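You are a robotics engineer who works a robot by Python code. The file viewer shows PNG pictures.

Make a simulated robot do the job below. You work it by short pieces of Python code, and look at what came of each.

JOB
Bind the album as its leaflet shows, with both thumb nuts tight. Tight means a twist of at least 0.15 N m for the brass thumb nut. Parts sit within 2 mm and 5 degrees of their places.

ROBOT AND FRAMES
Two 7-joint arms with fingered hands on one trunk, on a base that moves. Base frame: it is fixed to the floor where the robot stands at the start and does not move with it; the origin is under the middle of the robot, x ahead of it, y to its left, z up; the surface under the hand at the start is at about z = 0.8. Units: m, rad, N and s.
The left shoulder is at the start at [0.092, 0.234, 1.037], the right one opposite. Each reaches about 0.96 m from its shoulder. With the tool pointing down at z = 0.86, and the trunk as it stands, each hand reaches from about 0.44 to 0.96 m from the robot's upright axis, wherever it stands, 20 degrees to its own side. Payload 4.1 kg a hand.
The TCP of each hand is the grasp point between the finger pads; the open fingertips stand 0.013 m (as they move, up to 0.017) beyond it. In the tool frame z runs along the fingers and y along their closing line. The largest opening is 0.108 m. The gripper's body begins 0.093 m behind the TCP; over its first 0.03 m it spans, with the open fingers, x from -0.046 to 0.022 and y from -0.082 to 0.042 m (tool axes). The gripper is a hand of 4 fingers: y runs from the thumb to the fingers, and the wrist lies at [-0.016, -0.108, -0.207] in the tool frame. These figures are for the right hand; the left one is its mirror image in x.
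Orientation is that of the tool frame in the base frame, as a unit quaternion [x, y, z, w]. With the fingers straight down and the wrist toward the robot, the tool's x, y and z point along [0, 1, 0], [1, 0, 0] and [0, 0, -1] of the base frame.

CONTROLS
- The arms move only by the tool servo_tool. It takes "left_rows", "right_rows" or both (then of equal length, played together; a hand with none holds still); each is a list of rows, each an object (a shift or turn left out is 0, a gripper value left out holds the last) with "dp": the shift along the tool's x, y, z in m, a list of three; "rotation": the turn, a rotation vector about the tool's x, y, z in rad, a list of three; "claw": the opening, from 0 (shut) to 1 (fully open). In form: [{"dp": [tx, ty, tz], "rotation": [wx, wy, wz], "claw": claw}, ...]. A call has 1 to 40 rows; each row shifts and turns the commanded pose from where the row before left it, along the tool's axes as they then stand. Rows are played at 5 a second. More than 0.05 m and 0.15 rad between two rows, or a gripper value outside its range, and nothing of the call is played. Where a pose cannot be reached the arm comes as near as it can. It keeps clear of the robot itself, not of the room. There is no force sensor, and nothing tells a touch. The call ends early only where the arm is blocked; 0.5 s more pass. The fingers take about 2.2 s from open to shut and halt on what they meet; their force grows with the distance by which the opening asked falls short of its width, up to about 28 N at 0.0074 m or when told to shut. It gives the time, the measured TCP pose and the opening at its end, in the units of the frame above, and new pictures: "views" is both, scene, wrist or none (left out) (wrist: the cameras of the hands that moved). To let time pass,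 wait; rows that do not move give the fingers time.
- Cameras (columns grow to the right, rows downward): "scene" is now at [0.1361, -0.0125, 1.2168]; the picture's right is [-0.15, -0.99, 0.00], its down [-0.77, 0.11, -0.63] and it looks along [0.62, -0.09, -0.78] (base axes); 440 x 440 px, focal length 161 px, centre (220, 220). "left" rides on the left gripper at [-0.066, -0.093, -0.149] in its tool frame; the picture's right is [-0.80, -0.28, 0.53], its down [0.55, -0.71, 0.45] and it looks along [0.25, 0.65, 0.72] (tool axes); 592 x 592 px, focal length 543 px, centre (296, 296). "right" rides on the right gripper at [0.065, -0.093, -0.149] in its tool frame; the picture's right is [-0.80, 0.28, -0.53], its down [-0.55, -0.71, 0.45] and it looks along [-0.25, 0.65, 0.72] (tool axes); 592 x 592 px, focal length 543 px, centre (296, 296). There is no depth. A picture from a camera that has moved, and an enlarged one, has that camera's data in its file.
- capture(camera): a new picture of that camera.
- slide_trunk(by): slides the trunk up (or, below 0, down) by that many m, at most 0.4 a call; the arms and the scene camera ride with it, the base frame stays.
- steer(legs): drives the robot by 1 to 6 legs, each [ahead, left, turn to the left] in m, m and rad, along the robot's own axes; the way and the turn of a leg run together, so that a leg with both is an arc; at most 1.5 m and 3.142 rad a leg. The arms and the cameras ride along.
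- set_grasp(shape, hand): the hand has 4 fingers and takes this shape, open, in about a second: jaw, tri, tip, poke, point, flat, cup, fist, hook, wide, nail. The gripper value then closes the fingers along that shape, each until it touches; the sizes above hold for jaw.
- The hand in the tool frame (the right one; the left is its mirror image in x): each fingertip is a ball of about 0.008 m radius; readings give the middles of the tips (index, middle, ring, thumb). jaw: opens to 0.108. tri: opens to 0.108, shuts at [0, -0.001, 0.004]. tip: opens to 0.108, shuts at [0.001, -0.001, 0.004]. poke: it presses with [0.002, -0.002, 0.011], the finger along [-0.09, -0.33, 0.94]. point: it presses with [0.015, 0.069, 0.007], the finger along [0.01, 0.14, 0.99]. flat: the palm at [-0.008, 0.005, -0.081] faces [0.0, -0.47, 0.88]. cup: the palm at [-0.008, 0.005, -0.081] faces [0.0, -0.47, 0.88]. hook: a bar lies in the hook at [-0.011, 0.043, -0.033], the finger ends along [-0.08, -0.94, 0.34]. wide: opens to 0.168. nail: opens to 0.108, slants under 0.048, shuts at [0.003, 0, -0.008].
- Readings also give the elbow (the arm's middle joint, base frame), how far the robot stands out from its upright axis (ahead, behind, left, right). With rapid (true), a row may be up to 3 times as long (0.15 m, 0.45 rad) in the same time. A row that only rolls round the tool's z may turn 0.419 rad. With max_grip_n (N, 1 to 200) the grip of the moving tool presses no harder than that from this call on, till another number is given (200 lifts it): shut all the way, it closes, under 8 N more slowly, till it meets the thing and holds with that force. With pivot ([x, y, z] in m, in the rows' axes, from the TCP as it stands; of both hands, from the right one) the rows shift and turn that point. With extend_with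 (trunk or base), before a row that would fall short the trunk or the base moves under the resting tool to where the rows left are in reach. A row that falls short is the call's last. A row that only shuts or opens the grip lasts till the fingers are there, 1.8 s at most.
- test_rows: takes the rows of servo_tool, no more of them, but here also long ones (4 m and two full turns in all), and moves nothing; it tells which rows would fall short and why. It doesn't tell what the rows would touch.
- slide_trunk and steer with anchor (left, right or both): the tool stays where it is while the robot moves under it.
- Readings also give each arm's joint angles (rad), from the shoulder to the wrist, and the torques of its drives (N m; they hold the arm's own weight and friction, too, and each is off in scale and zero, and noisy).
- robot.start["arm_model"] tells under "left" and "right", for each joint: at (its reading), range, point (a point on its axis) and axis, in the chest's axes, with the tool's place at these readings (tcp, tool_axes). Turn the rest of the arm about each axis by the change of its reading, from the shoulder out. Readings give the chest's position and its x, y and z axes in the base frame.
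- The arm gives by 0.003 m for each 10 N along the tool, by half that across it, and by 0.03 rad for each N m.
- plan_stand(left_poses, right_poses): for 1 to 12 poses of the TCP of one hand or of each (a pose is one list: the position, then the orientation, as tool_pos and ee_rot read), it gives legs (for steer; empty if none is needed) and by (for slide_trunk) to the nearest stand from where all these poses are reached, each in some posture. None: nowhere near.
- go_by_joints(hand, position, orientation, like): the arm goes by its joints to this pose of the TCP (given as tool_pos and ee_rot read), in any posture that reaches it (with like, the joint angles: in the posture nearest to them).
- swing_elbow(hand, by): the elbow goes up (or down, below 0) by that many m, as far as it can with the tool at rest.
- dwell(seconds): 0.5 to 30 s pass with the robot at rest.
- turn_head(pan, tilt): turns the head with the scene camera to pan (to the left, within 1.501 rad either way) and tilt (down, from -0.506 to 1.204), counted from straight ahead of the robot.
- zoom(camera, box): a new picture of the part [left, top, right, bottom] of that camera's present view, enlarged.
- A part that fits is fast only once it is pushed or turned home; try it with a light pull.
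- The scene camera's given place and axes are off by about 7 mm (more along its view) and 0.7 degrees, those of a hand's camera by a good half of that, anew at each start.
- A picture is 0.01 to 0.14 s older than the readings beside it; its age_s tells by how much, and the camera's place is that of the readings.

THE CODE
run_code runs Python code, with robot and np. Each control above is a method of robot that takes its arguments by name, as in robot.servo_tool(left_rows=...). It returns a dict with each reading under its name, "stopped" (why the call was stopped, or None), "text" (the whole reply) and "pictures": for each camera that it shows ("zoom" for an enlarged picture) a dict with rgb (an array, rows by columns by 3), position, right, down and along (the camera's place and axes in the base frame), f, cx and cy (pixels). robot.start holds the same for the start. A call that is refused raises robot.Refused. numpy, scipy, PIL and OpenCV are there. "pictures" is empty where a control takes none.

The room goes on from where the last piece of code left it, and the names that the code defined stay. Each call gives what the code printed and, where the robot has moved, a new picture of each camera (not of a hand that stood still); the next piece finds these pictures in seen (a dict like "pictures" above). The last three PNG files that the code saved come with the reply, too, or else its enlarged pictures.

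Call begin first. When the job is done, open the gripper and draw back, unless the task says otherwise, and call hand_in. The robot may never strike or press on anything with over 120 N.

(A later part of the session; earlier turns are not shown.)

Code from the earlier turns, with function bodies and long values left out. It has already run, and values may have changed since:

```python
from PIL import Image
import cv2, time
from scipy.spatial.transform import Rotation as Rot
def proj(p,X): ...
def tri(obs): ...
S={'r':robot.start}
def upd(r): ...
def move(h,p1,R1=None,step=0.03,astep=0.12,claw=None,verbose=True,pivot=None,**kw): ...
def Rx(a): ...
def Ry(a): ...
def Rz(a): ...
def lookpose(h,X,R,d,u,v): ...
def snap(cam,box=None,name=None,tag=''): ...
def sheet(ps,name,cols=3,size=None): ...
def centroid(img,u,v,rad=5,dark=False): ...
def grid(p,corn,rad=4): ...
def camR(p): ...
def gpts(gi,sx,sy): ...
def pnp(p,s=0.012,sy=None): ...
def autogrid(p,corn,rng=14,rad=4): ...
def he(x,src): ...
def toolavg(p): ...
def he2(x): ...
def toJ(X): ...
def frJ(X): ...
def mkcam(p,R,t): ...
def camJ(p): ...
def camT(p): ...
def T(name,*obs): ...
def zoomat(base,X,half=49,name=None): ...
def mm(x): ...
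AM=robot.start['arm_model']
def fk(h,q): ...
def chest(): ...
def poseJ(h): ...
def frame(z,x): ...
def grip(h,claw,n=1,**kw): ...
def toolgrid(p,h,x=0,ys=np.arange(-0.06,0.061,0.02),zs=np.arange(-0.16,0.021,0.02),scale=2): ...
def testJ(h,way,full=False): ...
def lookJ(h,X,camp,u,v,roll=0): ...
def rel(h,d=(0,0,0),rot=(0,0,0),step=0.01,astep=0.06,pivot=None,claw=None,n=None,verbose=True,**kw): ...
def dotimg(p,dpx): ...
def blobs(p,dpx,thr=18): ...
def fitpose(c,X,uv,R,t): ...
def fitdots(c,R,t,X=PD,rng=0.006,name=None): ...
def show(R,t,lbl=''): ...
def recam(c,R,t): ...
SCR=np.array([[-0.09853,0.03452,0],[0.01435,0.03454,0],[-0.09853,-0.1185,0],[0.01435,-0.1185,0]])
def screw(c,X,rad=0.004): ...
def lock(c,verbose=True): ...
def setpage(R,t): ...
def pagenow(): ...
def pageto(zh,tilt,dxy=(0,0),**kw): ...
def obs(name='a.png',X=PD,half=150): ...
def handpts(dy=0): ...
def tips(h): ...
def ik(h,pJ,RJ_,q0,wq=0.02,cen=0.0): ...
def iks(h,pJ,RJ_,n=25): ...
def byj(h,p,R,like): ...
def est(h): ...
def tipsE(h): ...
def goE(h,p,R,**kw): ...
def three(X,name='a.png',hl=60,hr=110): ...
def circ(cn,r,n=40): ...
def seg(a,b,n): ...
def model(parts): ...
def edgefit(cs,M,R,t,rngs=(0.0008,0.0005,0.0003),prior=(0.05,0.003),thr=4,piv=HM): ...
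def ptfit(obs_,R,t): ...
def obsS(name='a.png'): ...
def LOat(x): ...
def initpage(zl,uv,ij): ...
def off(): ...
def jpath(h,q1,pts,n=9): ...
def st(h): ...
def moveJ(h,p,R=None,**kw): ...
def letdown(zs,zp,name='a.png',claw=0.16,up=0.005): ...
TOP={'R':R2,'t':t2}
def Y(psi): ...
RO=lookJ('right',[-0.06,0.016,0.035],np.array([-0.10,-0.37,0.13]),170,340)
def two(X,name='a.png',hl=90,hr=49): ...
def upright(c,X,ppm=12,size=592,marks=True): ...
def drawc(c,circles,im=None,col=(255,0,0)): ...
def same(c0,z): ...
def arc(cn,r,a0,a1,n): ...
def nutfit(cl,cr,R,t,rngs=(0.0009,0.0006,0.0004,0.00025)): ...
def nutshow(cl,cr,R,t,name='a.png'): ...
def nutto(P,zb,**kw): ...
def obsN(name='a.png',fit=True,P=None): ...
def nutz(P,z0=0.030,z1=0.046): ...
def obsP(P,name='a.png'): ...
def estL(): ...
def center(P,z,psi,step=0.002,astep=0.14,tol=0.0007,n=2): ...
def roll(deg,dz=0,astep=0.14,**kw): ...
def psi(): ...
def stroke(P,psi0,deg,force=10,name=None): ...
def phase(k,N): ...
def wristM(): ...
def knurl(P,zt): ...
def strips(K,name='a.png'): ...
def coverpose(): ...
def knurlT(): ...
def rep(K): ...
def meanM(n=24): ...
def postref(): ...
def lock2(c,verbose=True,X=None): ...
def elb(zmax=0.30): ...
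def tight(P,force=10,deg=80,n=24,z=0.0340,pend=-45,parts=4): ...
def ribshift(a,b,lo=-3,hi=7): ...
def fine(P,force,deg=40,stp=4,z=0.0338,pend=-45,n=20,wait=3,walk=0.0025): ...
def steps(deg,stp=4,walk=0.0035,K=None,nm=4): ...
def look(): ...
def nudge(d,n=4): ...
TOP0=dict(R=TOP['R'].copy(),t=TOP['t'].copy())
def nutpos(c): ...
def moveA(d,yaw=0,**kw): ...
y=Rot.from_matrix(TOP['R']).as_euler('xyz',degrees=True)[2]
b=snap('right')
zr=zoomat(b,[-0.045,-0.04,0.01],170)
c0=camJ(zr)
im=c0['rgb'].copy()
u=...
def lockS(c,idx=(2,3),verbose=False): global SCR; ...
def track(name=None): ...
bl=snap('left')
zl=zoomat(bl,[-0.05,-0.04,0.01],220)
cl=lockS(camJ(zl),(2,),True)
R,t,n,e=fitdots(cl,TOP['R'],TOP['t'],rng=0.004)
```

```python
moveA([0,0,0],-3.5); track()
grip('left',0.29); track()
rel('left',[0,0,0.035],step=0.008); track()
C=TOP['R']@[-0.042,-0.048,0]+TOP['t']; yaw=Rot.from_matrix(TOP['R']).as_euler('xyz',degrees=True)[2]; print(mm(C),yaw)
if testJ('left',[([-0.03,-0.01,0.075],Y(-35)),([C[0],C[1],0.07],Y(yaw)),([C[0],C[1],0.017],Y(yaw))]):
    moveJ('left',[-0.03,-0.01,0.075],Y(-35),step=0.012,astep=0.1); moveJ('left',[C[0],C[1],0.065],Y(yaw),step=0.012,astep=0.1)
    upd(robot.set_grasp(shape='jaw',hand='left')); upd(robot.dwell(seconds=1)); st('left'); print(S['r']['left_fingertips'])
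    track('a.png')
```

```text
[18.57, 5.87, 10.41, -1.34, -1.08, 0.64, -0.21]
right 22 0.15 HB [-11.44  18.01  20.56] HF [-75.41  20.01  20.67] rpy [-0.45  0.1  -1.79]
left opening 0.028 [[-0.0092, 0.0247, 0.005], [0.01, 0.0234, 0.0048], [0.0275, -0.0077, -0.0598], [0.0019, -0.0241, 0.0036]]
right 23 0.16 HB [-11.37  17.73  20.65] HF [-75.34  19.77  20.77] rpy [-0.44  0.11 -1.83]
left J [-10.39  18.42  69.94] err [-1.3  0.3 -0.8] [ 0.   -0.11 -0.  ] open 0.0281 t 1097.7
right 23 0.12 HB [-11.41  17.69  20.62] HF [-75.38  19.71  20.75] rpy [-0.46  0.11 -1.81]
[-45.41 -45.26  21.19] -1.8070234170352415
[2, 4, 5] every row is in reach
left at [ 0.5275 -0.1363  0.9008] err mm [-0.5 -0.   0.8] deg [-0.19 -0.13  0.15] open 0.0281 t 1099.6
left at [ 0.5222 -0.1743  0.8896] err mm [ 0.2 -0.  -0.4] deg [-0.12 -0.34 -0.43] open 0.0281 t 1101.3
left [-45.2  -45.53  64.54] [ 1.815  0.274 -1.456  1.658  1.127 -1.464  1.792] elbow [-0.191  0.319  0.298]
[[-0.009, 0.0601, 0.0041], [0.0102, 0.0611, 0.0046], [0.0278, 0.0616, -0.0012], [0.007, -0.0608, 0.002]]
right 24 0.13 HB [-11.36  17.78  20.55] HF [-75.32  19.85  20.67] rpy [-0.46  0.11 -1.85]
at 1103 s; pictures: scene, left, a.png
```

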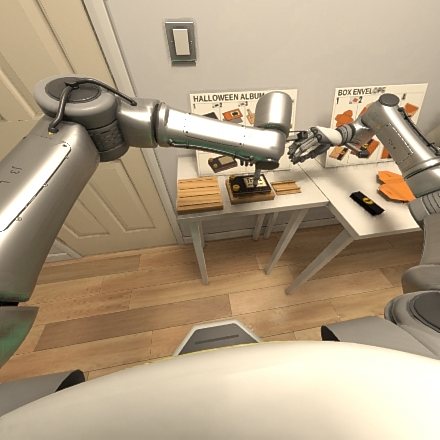

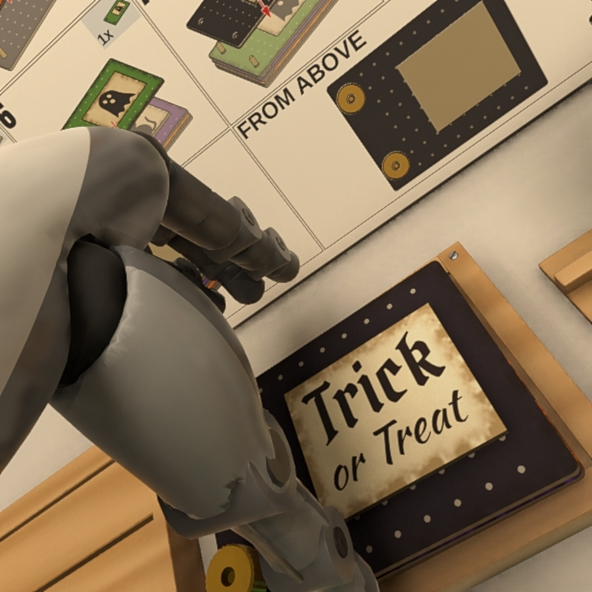

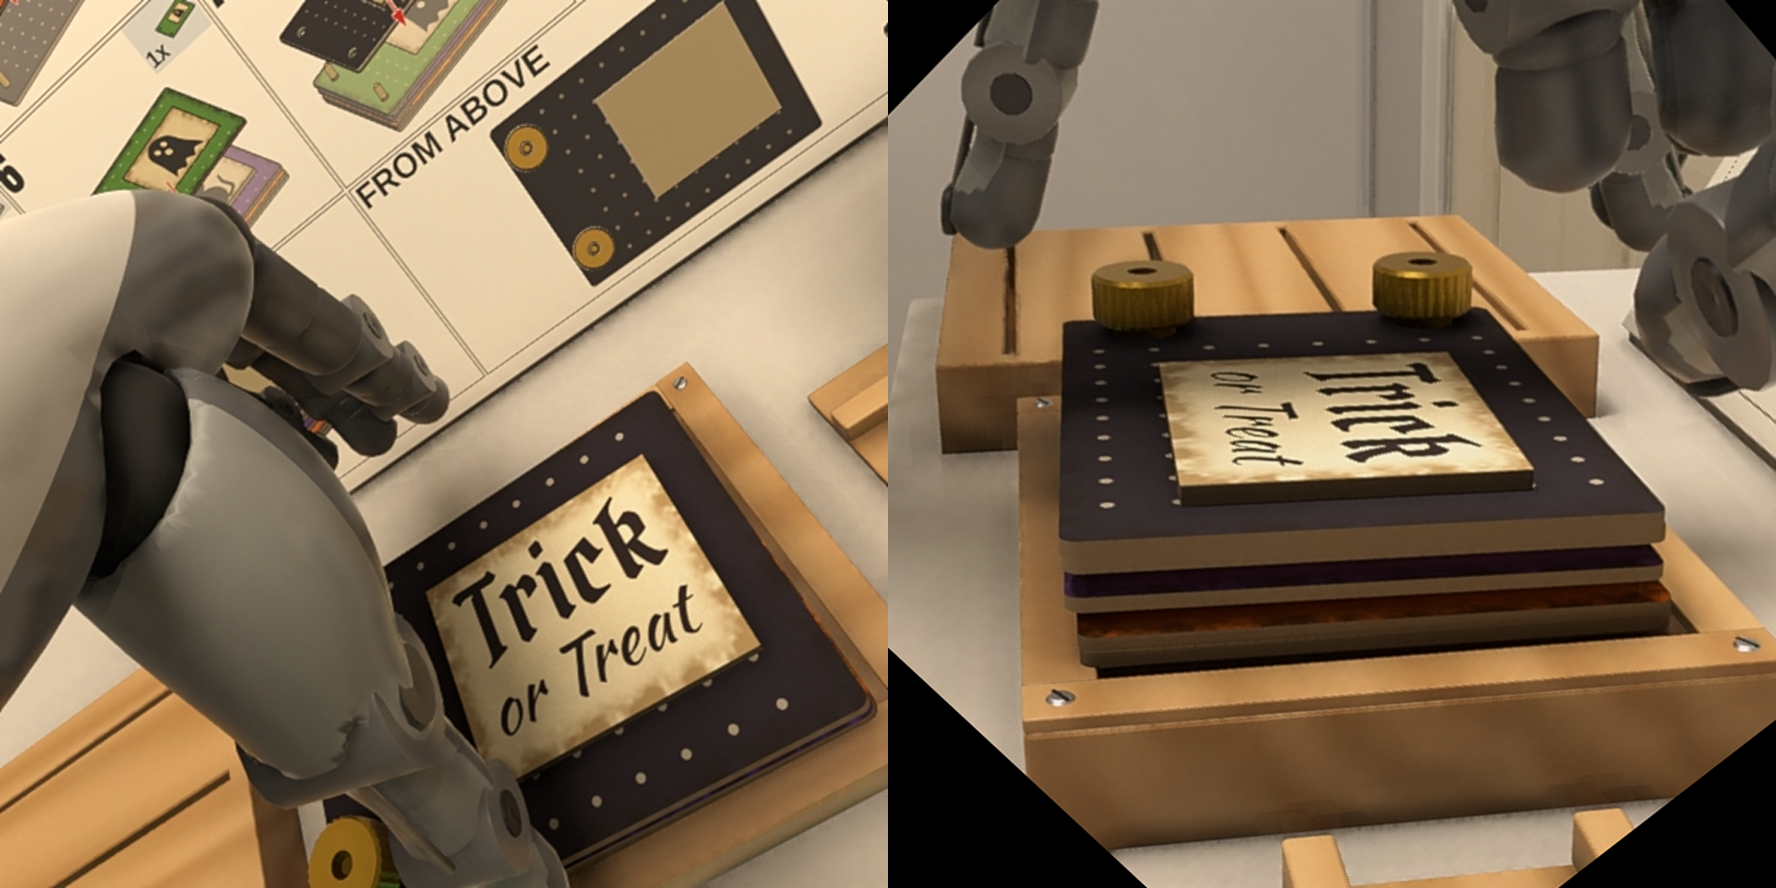

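```python
def toolto(p,R,step=0.004):
    tp,tR=estL(); rel('left',np.array(p)-tp,np.degrees(Rot.from_matrix(R@tR.T).as_rotvec()),step=step,verbose=False); print('tool',mm(estL()[0]))
toolto([C[0],C[1],0.036],Y(yaw)); track('b.png')
toolto([C[0],C[1],0.0195],Y(yaw),0.003); track('a.png'); print(S['r']['left_joint torques'],S['r']['left_fingertips'])
```

```text
tool [-46.2  -44.53  36.56]
right 24 0.15 HB [-11.39  17.81  20.56] HF [-75.36  19.84  20.71] rpy [-0.45  0.13 -1.82]
tool [-45.55 -44.53  19.46]
right 24 0.16 HB [-11.46  17.82  20.6 ] HF [-75.43  19.84  20.72] rpy [-0.44  0.11 -1.82]
[16.24, 7.6, 9.28, -1.18, -1.76, -0.16, -0.16] [[-0.009, 0.0601, 0.0041], [0.0102, 0.0611, 0.0046], [0.0278, 0.0616, -0.0012], [0.007, -0.0608, 0.002]]
at 1107 s; pictures: scene, left, b.png, a.png
```

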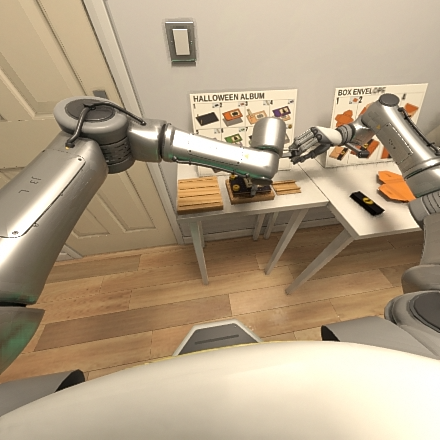

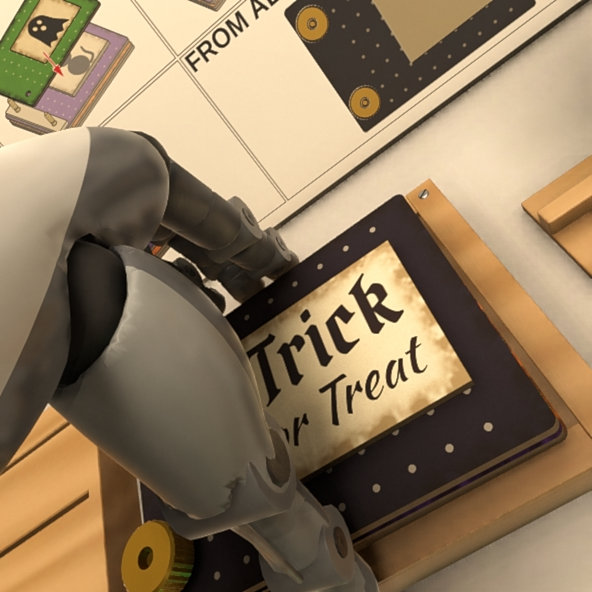

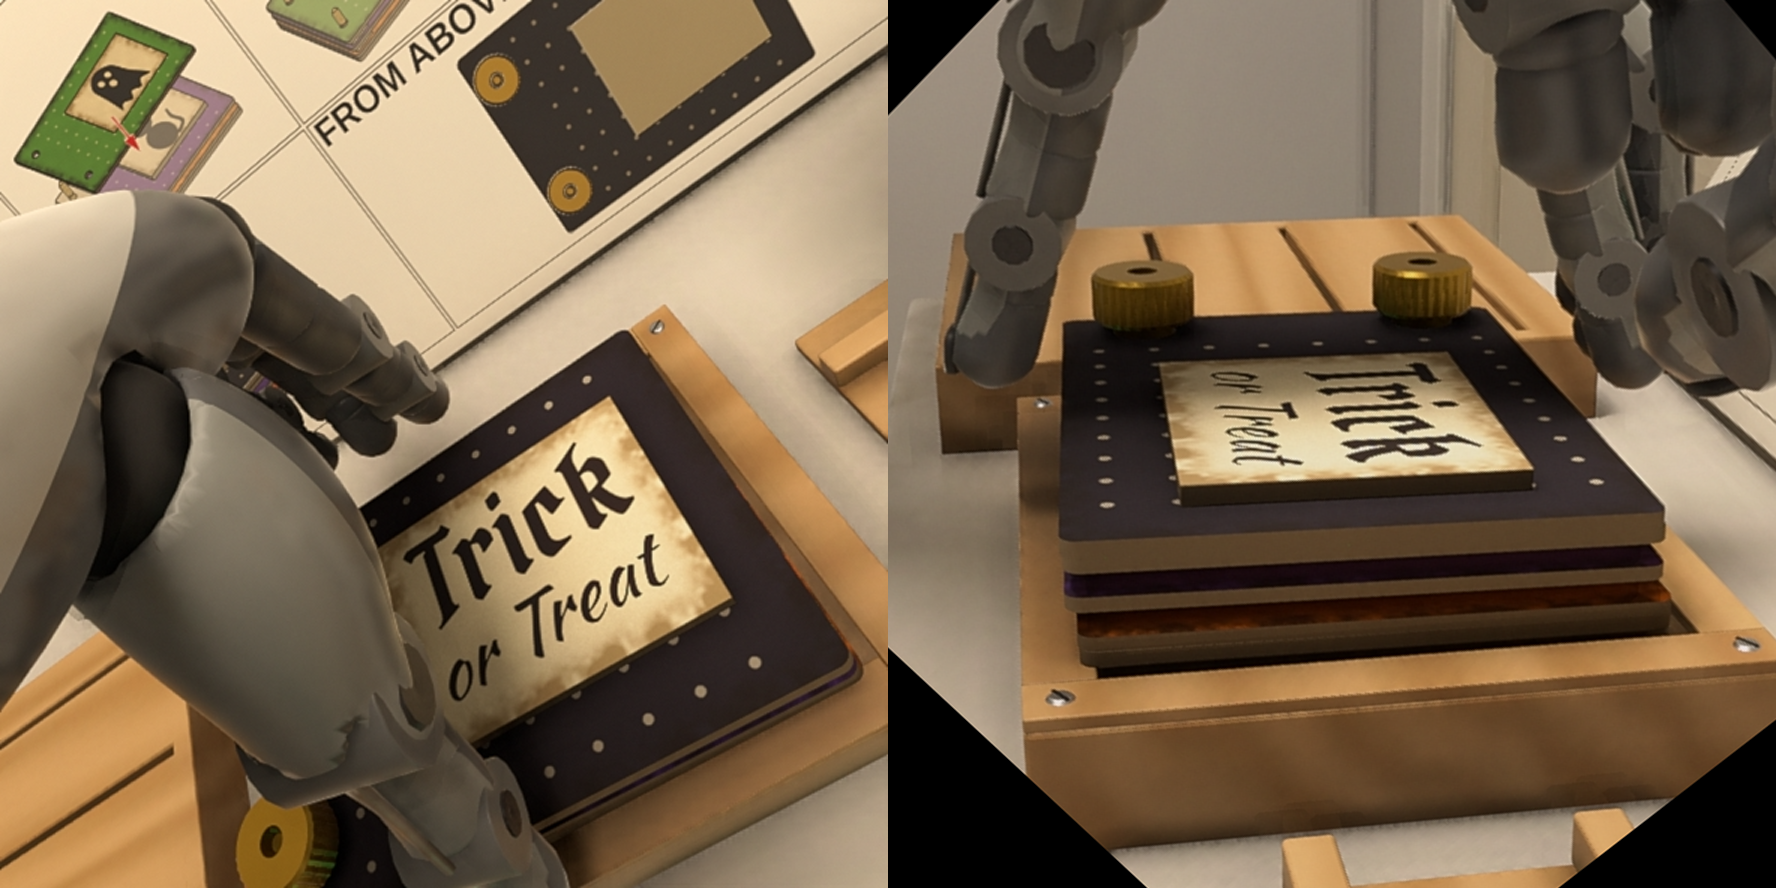

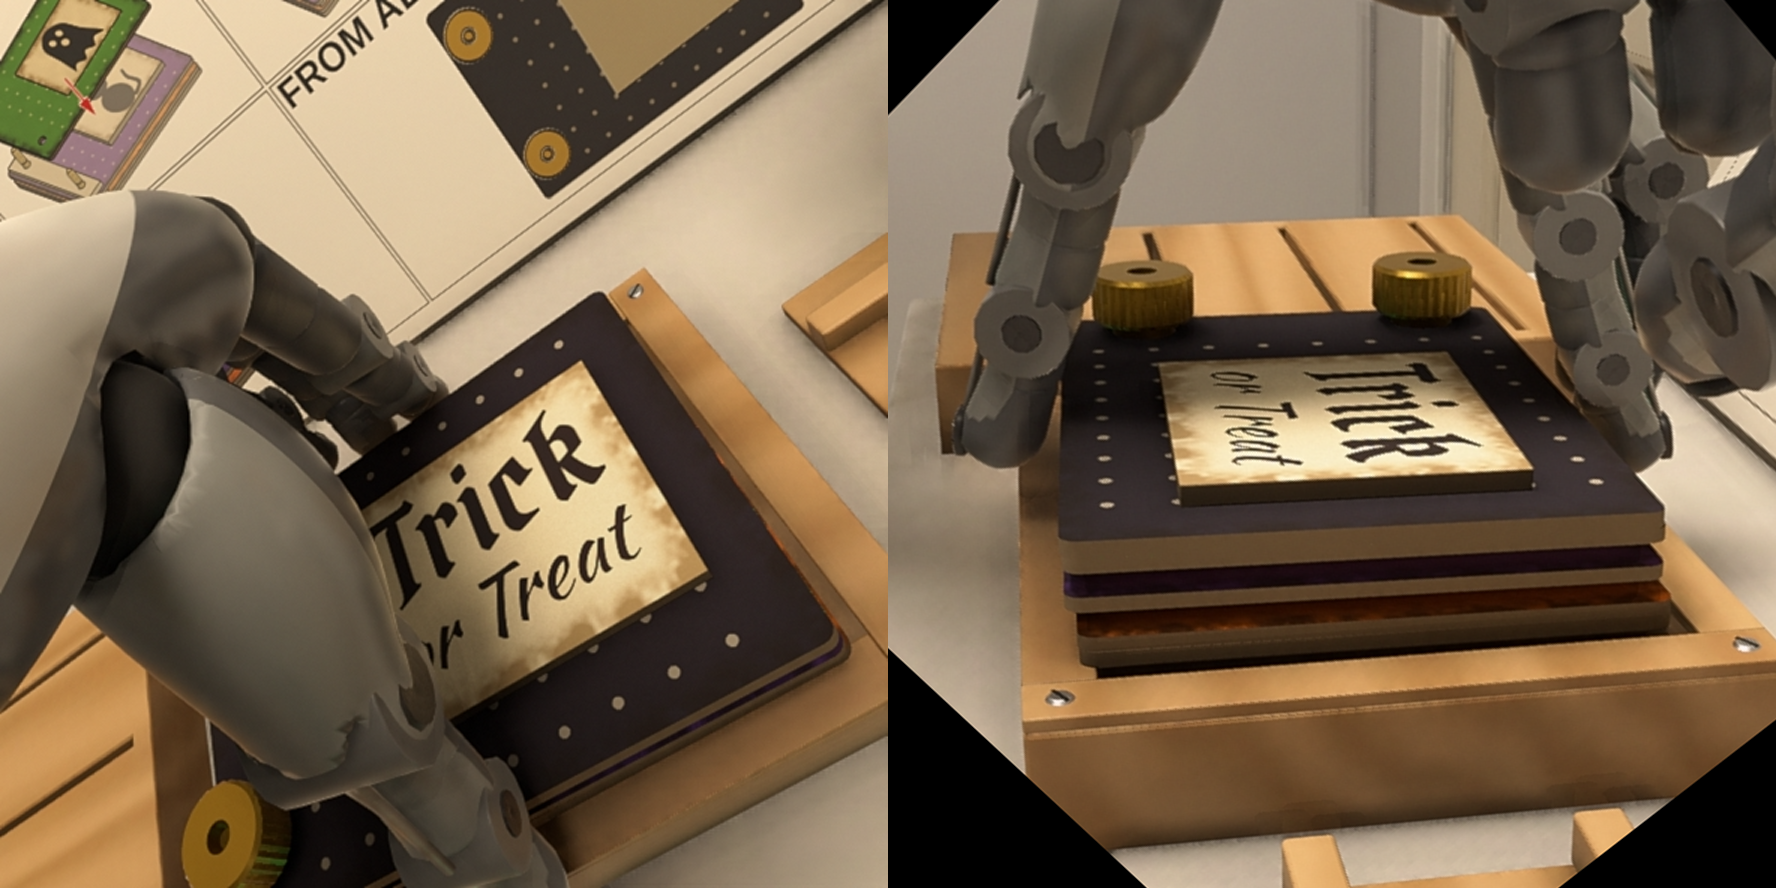

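```python
CC=np.array([-0.042,-0.042,0])
def moveC(fr=1.0,ty=0.0165,dz=0,tx=-0.042):
    piv=TOP['R']@CC+TOP['t']; yaw=Rot.from_matrix(TOP['R']).as_euler('xyz',degrees=True)[2]
    d=np.array([tx-piv[0],ty-0.058-piv[1],0])*fr+[0,0,dz]; y=-yaw*fr; print('move',mm(d),round(y,2))
    rel('left',d,(0,0,y),pivot=piv,step=0.0007,astep=0.008,verbose=False)
    Rr=Rz(y); TOP['R'],TOP['t']=Rr@TOP['R'],Rr@(TOP['t']-piv)+piv+d; print(S['r']['left_joint torques'])
grip('left',0.0,max_grip_n=4); upd(robot.dwell(seconds=1)); print(S['r']['left_fingertips'],S['r']['left_joint torques']); track()
moveC(1.0,tx=-0.0435); track('a.png')
```

```text
left opening 0.1 [[-0.0081, 0.0571, 0.0052], [0.0101, 0.053, 0.0044], [0.0283, 0.0547, 0.0003], [0.007, -0.0608, 0.002]]
[[-0.0081, 0.0571, 0.0052], [0.0109, 0.0511, 0.0046], [0.0283, 0.0547, 0.0003], [0.0078, -0.0622, 0.0014]] [16.32, 6.69, 8.21, -0.75, -1.48, -0.36, -0.16]
right 25 0.21 HB [-13.4   20.3   20.66] HF [-77.2   25.3   20.88] rpy [-0.48  0.19 -4.48]
move [ 6.33 -6.48  0.  ] 4.48
[15.59, 8.06, 9.09, -3.83, -1.68, -0.48, -0.13]
right 24 0.16 HB [-5.28 17.46 21.02] HF [-69.28  16.66  20.42] rpy [-0.34 -0.54  0.72]
at 1112 s; pictures: scene, left, a.png
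```

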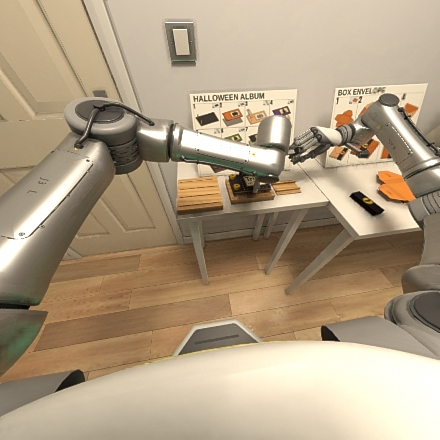

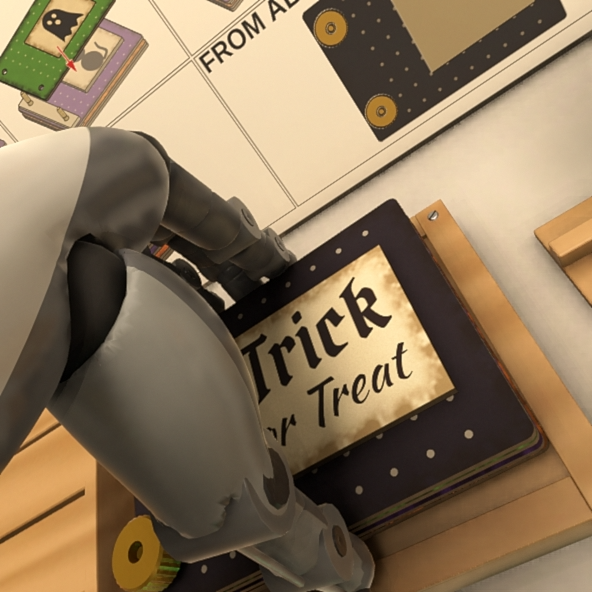

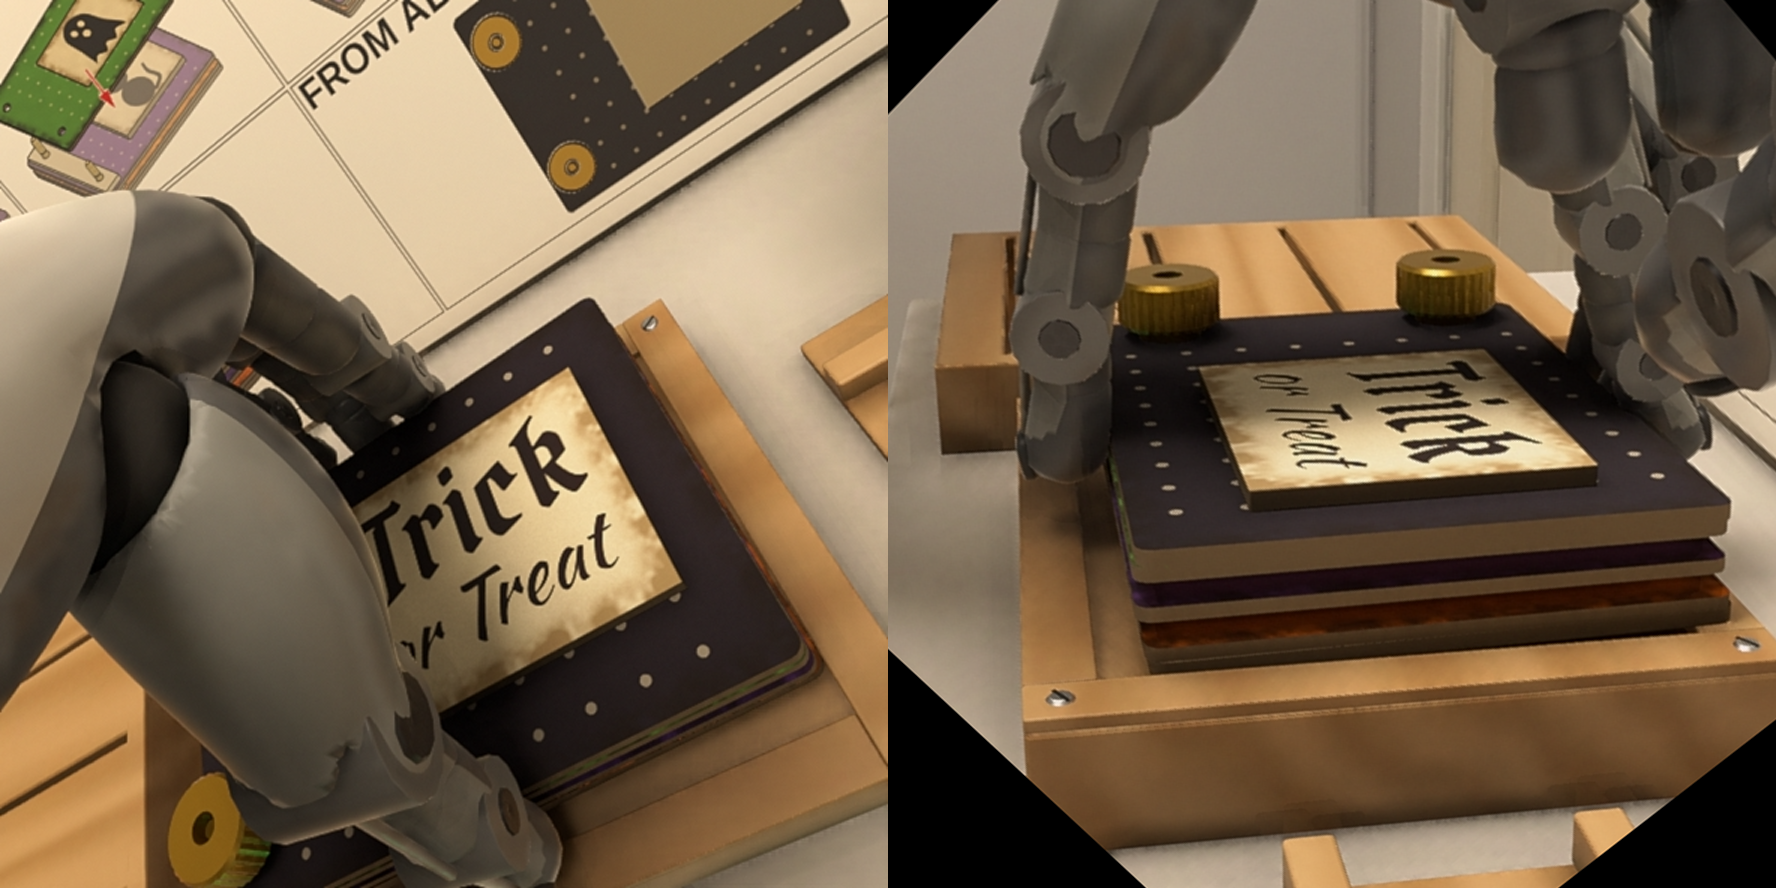

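```python
upd(robot.dwell(seconds=2)); print(S['r']['left_fingertips']); track()
moveC(0.7); upd(robot.dwell(seconds=1)); track()
moveC(1.0); upd(robot.dwell(seconds=1)); track('a.png')
```

```text
[[-0.008, 0.0612, 0.0043], [0.0102, 0.0604, 0.0042], [0.0278, 0.0604, 0.0001], [0.0055, -0.055, 0.002]]
right 25 0.15 HB [-5.13 17.79 21.59] HF [-69.1   16.69  20.22] rpy [-0.05 -1.23  0.98]
move [-4.12 -0.52  0.  ] -0.69
[16.16, 6.93, 7.71, -1.5, -1.08, -0.3, -0.28]
right 24 0.13 HB [-8.07 16.53 20.16] HF [-72.05  16.65  18.59] rpy [-0.61 -1.41 -0.11]
move [-1.81 -0.1   0.  ] 0.11
[15.15, 7.08, 8.37, -1.19, -1.06, -0.45, -0.2]
right 24 0.12 HB [-8.26 16.52 20.14] HF [-72.24  16.68  18.58] rpy [-0.61 -1.4  -0.14]
at 1119 s; pictures: scene, left, a.png
```

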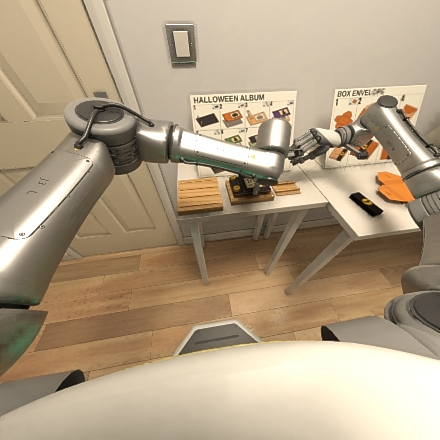

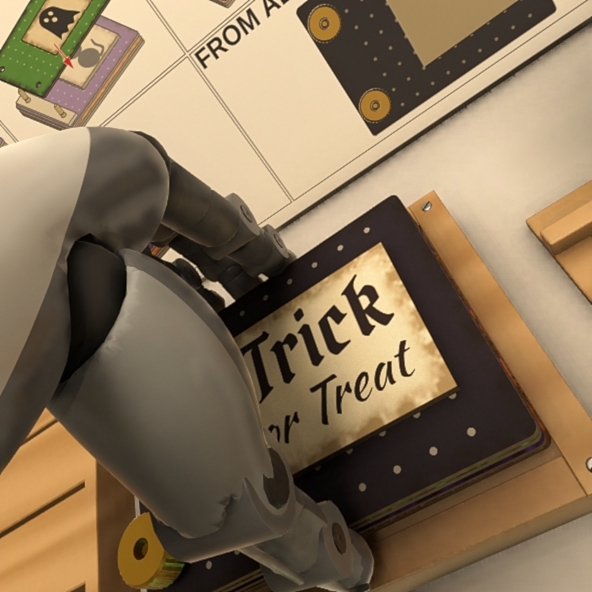

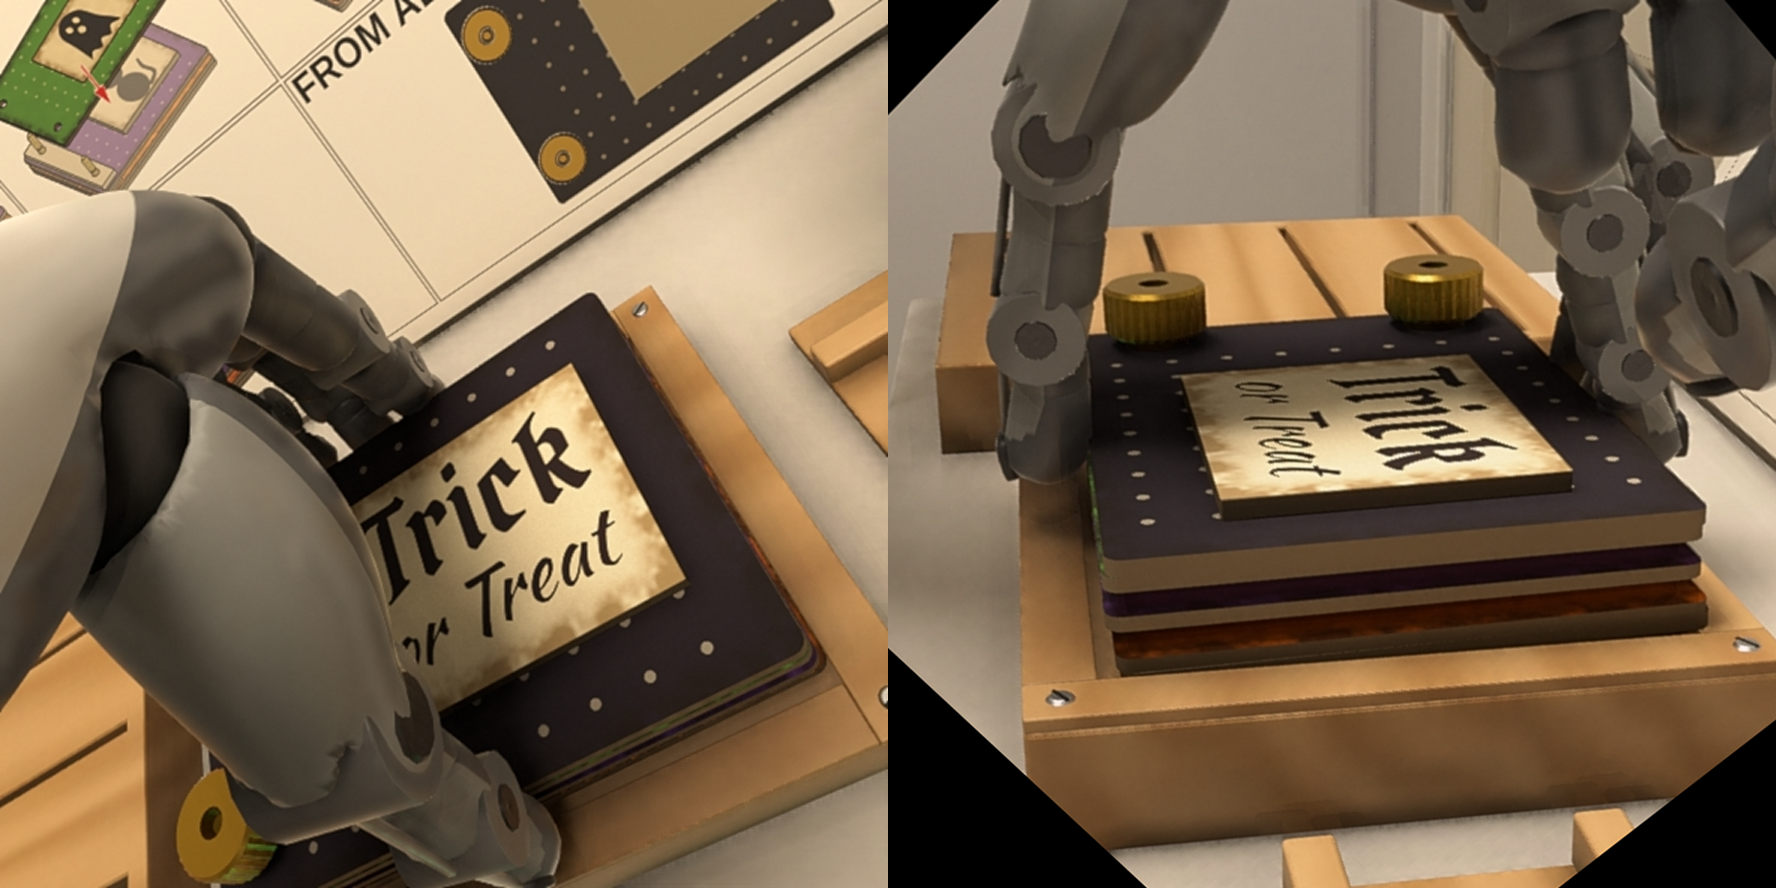

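```python
for i in range(3):
    rel('left',[-0.0012,0,-0.0005],step=0.0005,verbose=False); upd(robot.dwell(seconds=0.5)); track(); print(S['r']['left_joint torques'],S['r']['left_fingertips'])
    if abs(Rot.from_matrix(TOP['R']).as_euler('xyz',degrees=True)[1])<0.5: break
track('a.png')
```

```text
right 23 0.17 HB [-9.36 16.63 20.13] HF [-73.34  16.98  18.56] rpy [-0.57 -1.41 -0.31]
[15.81, 5.86, 8.56, -0.94, -1.07, -0.12, -0.13] [[-0.009, 0.061, 0.0042], [0.0081, 0.0607, 0.0044], [0.028, 0.0611, -0.0005], [0.0066, -0.0538, 0.003]]
right 24 0.13 HB [-9.95 16.51 20.1 ] HF [-73.93  16.85  18.55] rpy [-0.61 -1.39 -0.3 ]
[16.02, 5.13, 8.93, -1.39, -1.05, 0.23, -0.14] [[-0.009, 0.061, 0.0042], [0.0081, 0.0607, 0.0044], [0.028, 0.0611, -0.0005], [0.0066, -0.0538, 0.003]]
right 23 0.15 HB [-10.83  22.89  12.88] HF [-74.81  24.14  13.83] rpy [-0.62  0.85 -1.12]
[16.49, 4.69, 8.65, 0.92, -0.45, -0.12, -0.24] [[-0.0095, 0.0581, 0.0037], [0.0096, 0.0597, 0.0038], [0.0283, 0.0587, -0.0007], [0.0058, -0.0549, 0.002]]
right 23 0.18 HB [-10.83  22.93  12.87] HF [-74.81  24.18  13.82] rpy [-0.61  0.85 -1.12]
at 1123 s; pictures: scene, a.png
```

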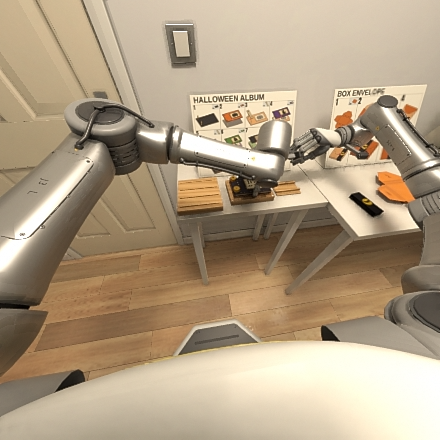

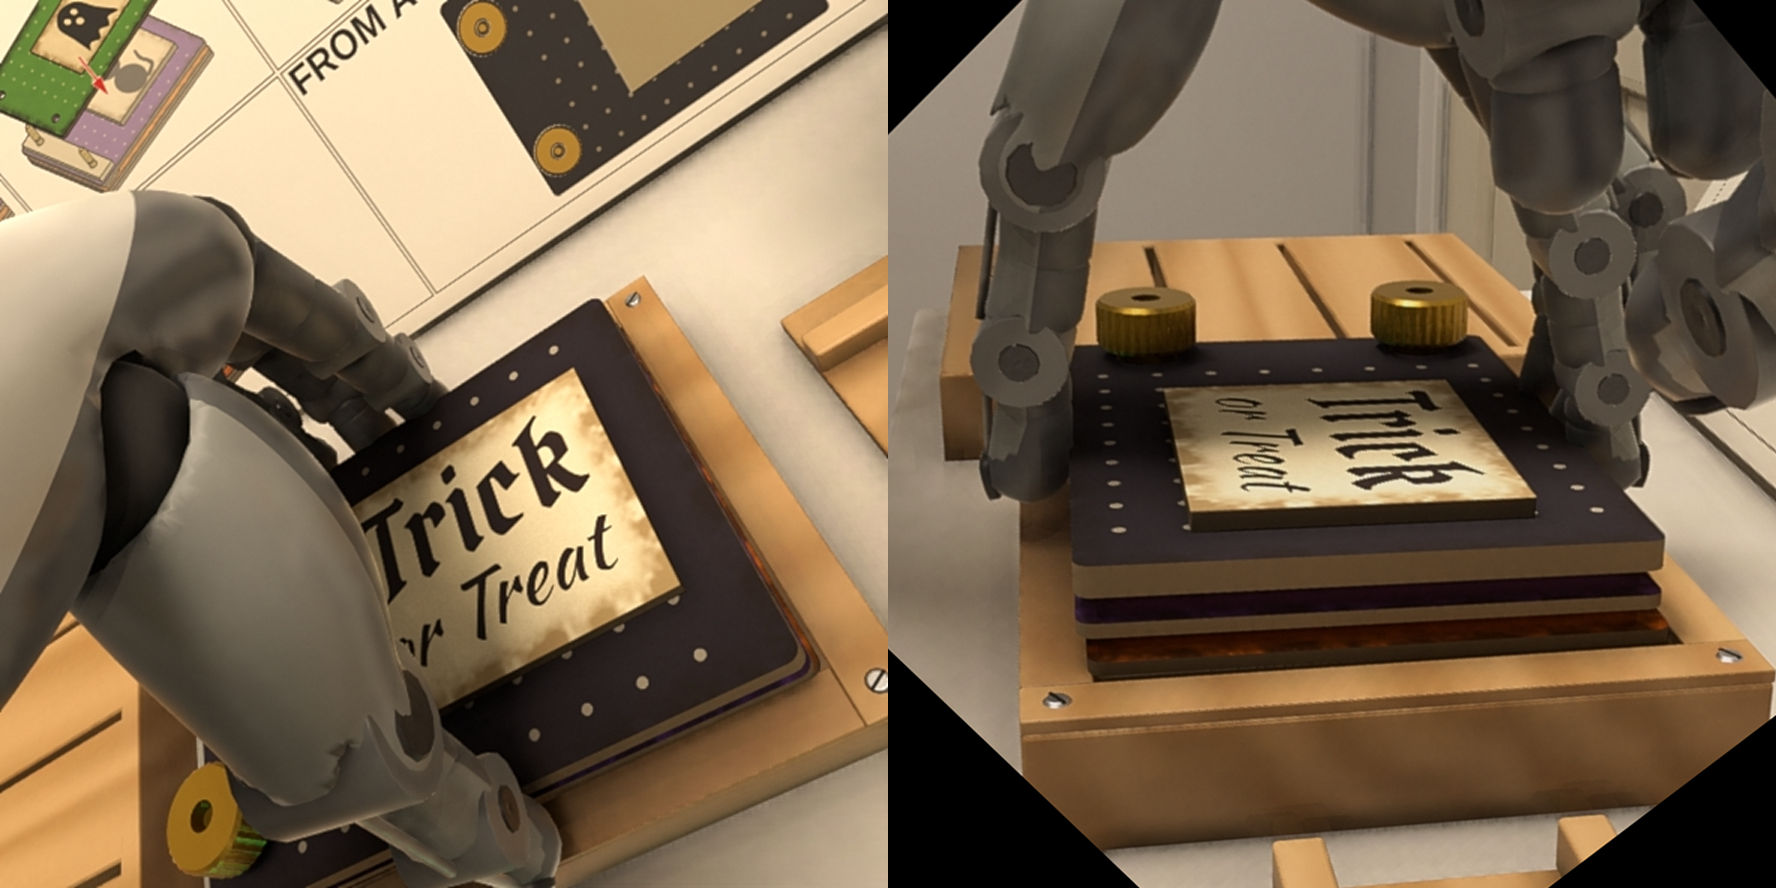

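```python
rel('left',[0.0008,0,0],step=0.0005,verbose=False)
grip('left',1.0,n=2); rel('left',[0,0,0.045],step=0.006)
upd(robot.set_grasp(shape='tri',hand='left')); grip('left',0.3)
moveJ('left',[-0.04,0.03,0.11],Y(-50),step=0.012,astep=0.1); moveJ('left',[-0.045,0.06,0.12],Y(-60),step=0.012,astep=0.1)
def measure(name='a.png'):
    bl=snap('left'); zl=zoomat(bl,[-0.045,-0.04,0.01],160); cl=lock(camJ(zl))
    R,t,n,e=fitdots(cl,TOP0['R'],TOP0['t'],rng=0.003); show(R,t,'left %d %.2f'%(n,e)); TOP['R'],TOP['t']=R,t
    b=snap('right'); zr=zoomat(b,[-0.045,-0.04,0.01],170); cr=lock2(camJ(zr))
    sheet([zl,upright(cr,[-0.042,-0.04,0.012],ppm=5.5,size=888)],name,size=888)
measure()
```

```text
left opening 0.1052 [[-0.009, 0.0613, 0.0041], [0.0081, 0.0615, 0.0045], [0.0285, 0.0618, 0.0017], [0.0075, -0.0614, 0.0029]]
left J [-47.38 -51.06  63.24] err [ 0.2 -2.3  0.5] [-0.07  0.09  0.  ] open 0.1047 t 1127.5
left opening 0.0312 [[-0.0088, 0.0242, 0.0047], [0.0087, 0.0243, 0.004], [0.0268, -0.0072, -0.0594], [0.0018, -0.0239, 0.0031]]
left at [ 0.5084 -0.0996  0.9338] err mm [ 0.3  0.5 -1.2] deg [-0.36 -0.06 -0.07] open 0.0325 t 1133.2
left at [ 0.4953 -0.0727  0.9458] err mm [-0.3 -0.3  0.8] deg [-0.08 -0.4   0.04] open 0.0325 t 1134.2
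screws 3 corr [-1.06  0.47 -0.3 ] res [ 0.06  0.02  0.04  0.02 -0.09 -0.03]
left 28 0.06 HB [-11.06  16.15  17.77] HF [-75.06  17.05  17.97] rpy [-0.51  0.18 -0.81]
right lock pts 24 corr [1.55 0.63 0.02] rms 0.04
at 1134 s; pictures: scene, left, a.png
```

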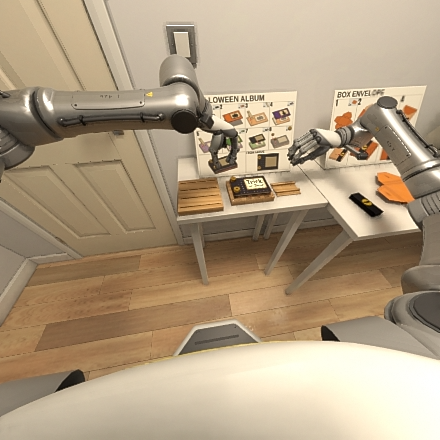

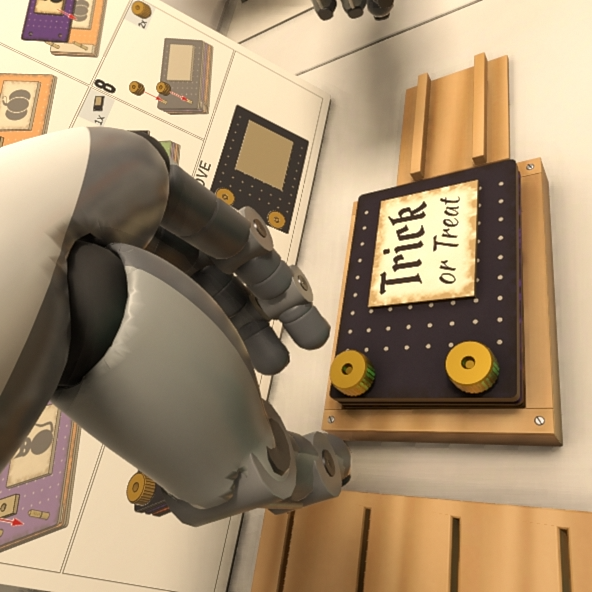

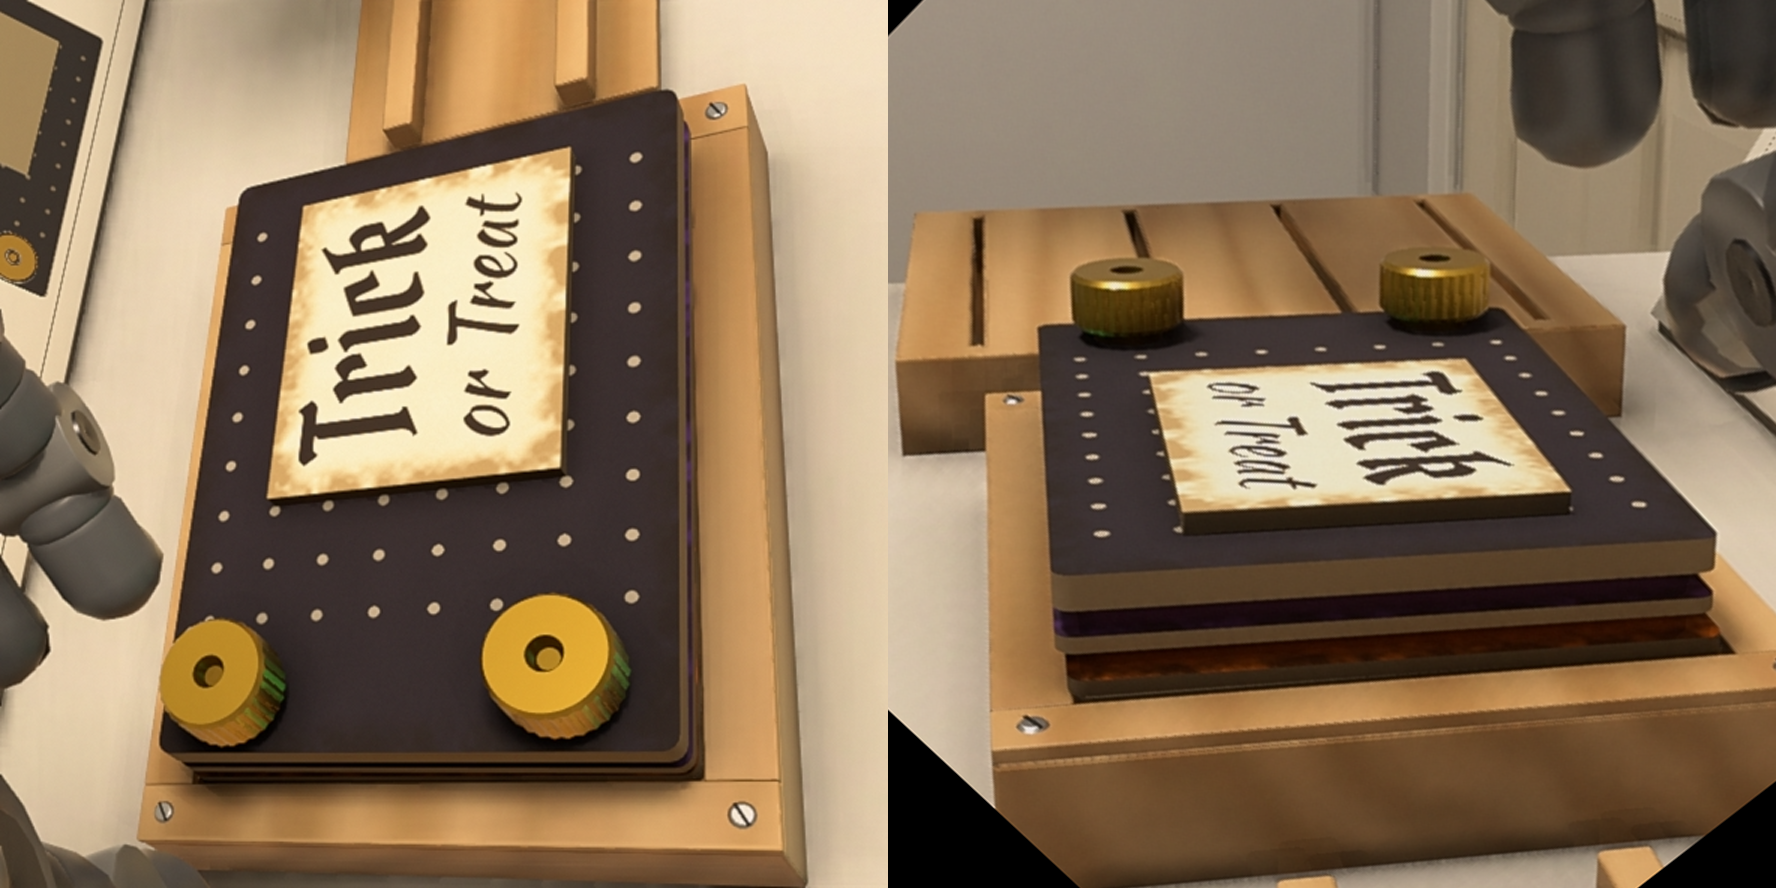

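```python
p,R=poseJ('right'); print(mm(p)); print(R.round(3)); st('right'); print(S['r']['right_fingertips'])
print(RO)
print(np.array(AM['right']['range']).round(2))
print(toJ(np.array(S['r']['right_elbow'])), S['r'].keys())
```

```text
[ -33.16 -199.46   94.64]
[[-0.989 -0.131  0.073]
 [-0.043  0.713  0.699]
 [-0.144  0.688 -0.711]]
right [ -33.16 -199.46   94.64] [ 0.817  1.148 -0.349  1.225  2.616 -1.592 -1.391] elbow [-0.363 -0.396  0.139]
[[0.0093, 0.0129, 0.0033], [-0.0097, 0.0117, 0.004], [-0.027, 0.013, 0.0013], [0.0, -0.0135, 0.0047]]
(array([-0.0335, -0.1983,  0.0961]), array([[-0.9893, -0.1269,  0.0724],
       [-0.0404,  0.7139,  0.6991],
       [-0.1404,  0.6886, -0.7114]]))
[[-1.15  2.97]
 [-0.4   2.57]
 [-2.57  2.57]
 [ 0.03  2.51]
 [-2.86  2.86]
 [-2.01  2.01]
 [-3.    3.  ]]
[-0.3627 -0.3957  0.1387] dict_keys(['stopped', 'text', 'time', 'left_tool_pos', 'left_ee_rot', 'left_opening', 'left_shape', 'left_fingertips', 'left_joint angles', 'left_joint torques', 'left_elbow', 'right_tool_pos', 'right_ee_rot', 'right_opening', 'right_shape', 'right_fingertips', 'right_joint angles', 'right_joint torques', 'right_elbow', "left joints allow a turn about the tool's z of", 'trunk travel left (down, up)', 'robot x, y, heading', 'stands out', 'chest position', 'chest axes', 'head pan, tilt', 'pictures'])
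at 1134 s; pictures: none, as the robot has not moved
```

```python
RH=R.copy(); PK=np.array([0.002,-0.002,0.011]); HOLD=np.array([-0.043,-0.070,0.0215])
way=[(HOLD+[0,-0.03,0.05]-RH@PK,RH),(HOLD+[0,0,0.012]-RH@PK,RH),(HOLD+[0,0,-0.005]-RH@PK,RH)]
if testJ('right',way,True):
    upd(robot.set_grasp(shape='poke',hand='right')); upd(robot.dwell(seconds=1)); print(S['r']['right_fingertips'],S['r']['right_opening'])
    moveJ('right',*way[0],step=0.012); goE('right',*way[1],step=0.008); st('right')
    bl=snap('left'); zl=zoomat(bl,[-0.045,-0.06,0.03],160); sheet([zl,snap('right')],'a.png',size=888); print(mm(tipsE('right')))
```

```text
[1, 2, 3] every row is in reach
right fingertips at the last pose, as now bent (base frame): [[0.52, -0.194, 0.856], [0.538, -0.188, 0.858], [0.554, -0.185, 0.864], [0.537, -0.208, 0.84]]
[[0.0027, 0.0009, 0.0032], [-0.01, -0.0036, -0.0505], [-0.0264, -0.0082, -0.0592], [0.0056, -0.0027, -0.0437]] 0.0
right at [ 0.5403 -0.2294  0.9074] err mm [-0.4  3.   1.5] deg [-0.25 -0.04 -0.02] open 0.0 t 1138.8
right J [-41.04 -76.09  42.14] err [-0.  -0.6 -1.2] [ 0.1  -0.02 -0.02] open 0.0 t 1140.5
right [-41.04 -76.09  42.14] [ 0.684  0.993 -0.291  1.557  2.433 -1.318 -1.278] elbow [-0.359 -0.37   0.068]
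[[ -44.27  -73.94   39.84]
 [ -35.02 -114.14   76.77]
 [ -18.84 -122.81   82.14]
 [ -50.07 -109.41   70.33]]
at 1140 s; pictures: scene, right, a.png
```

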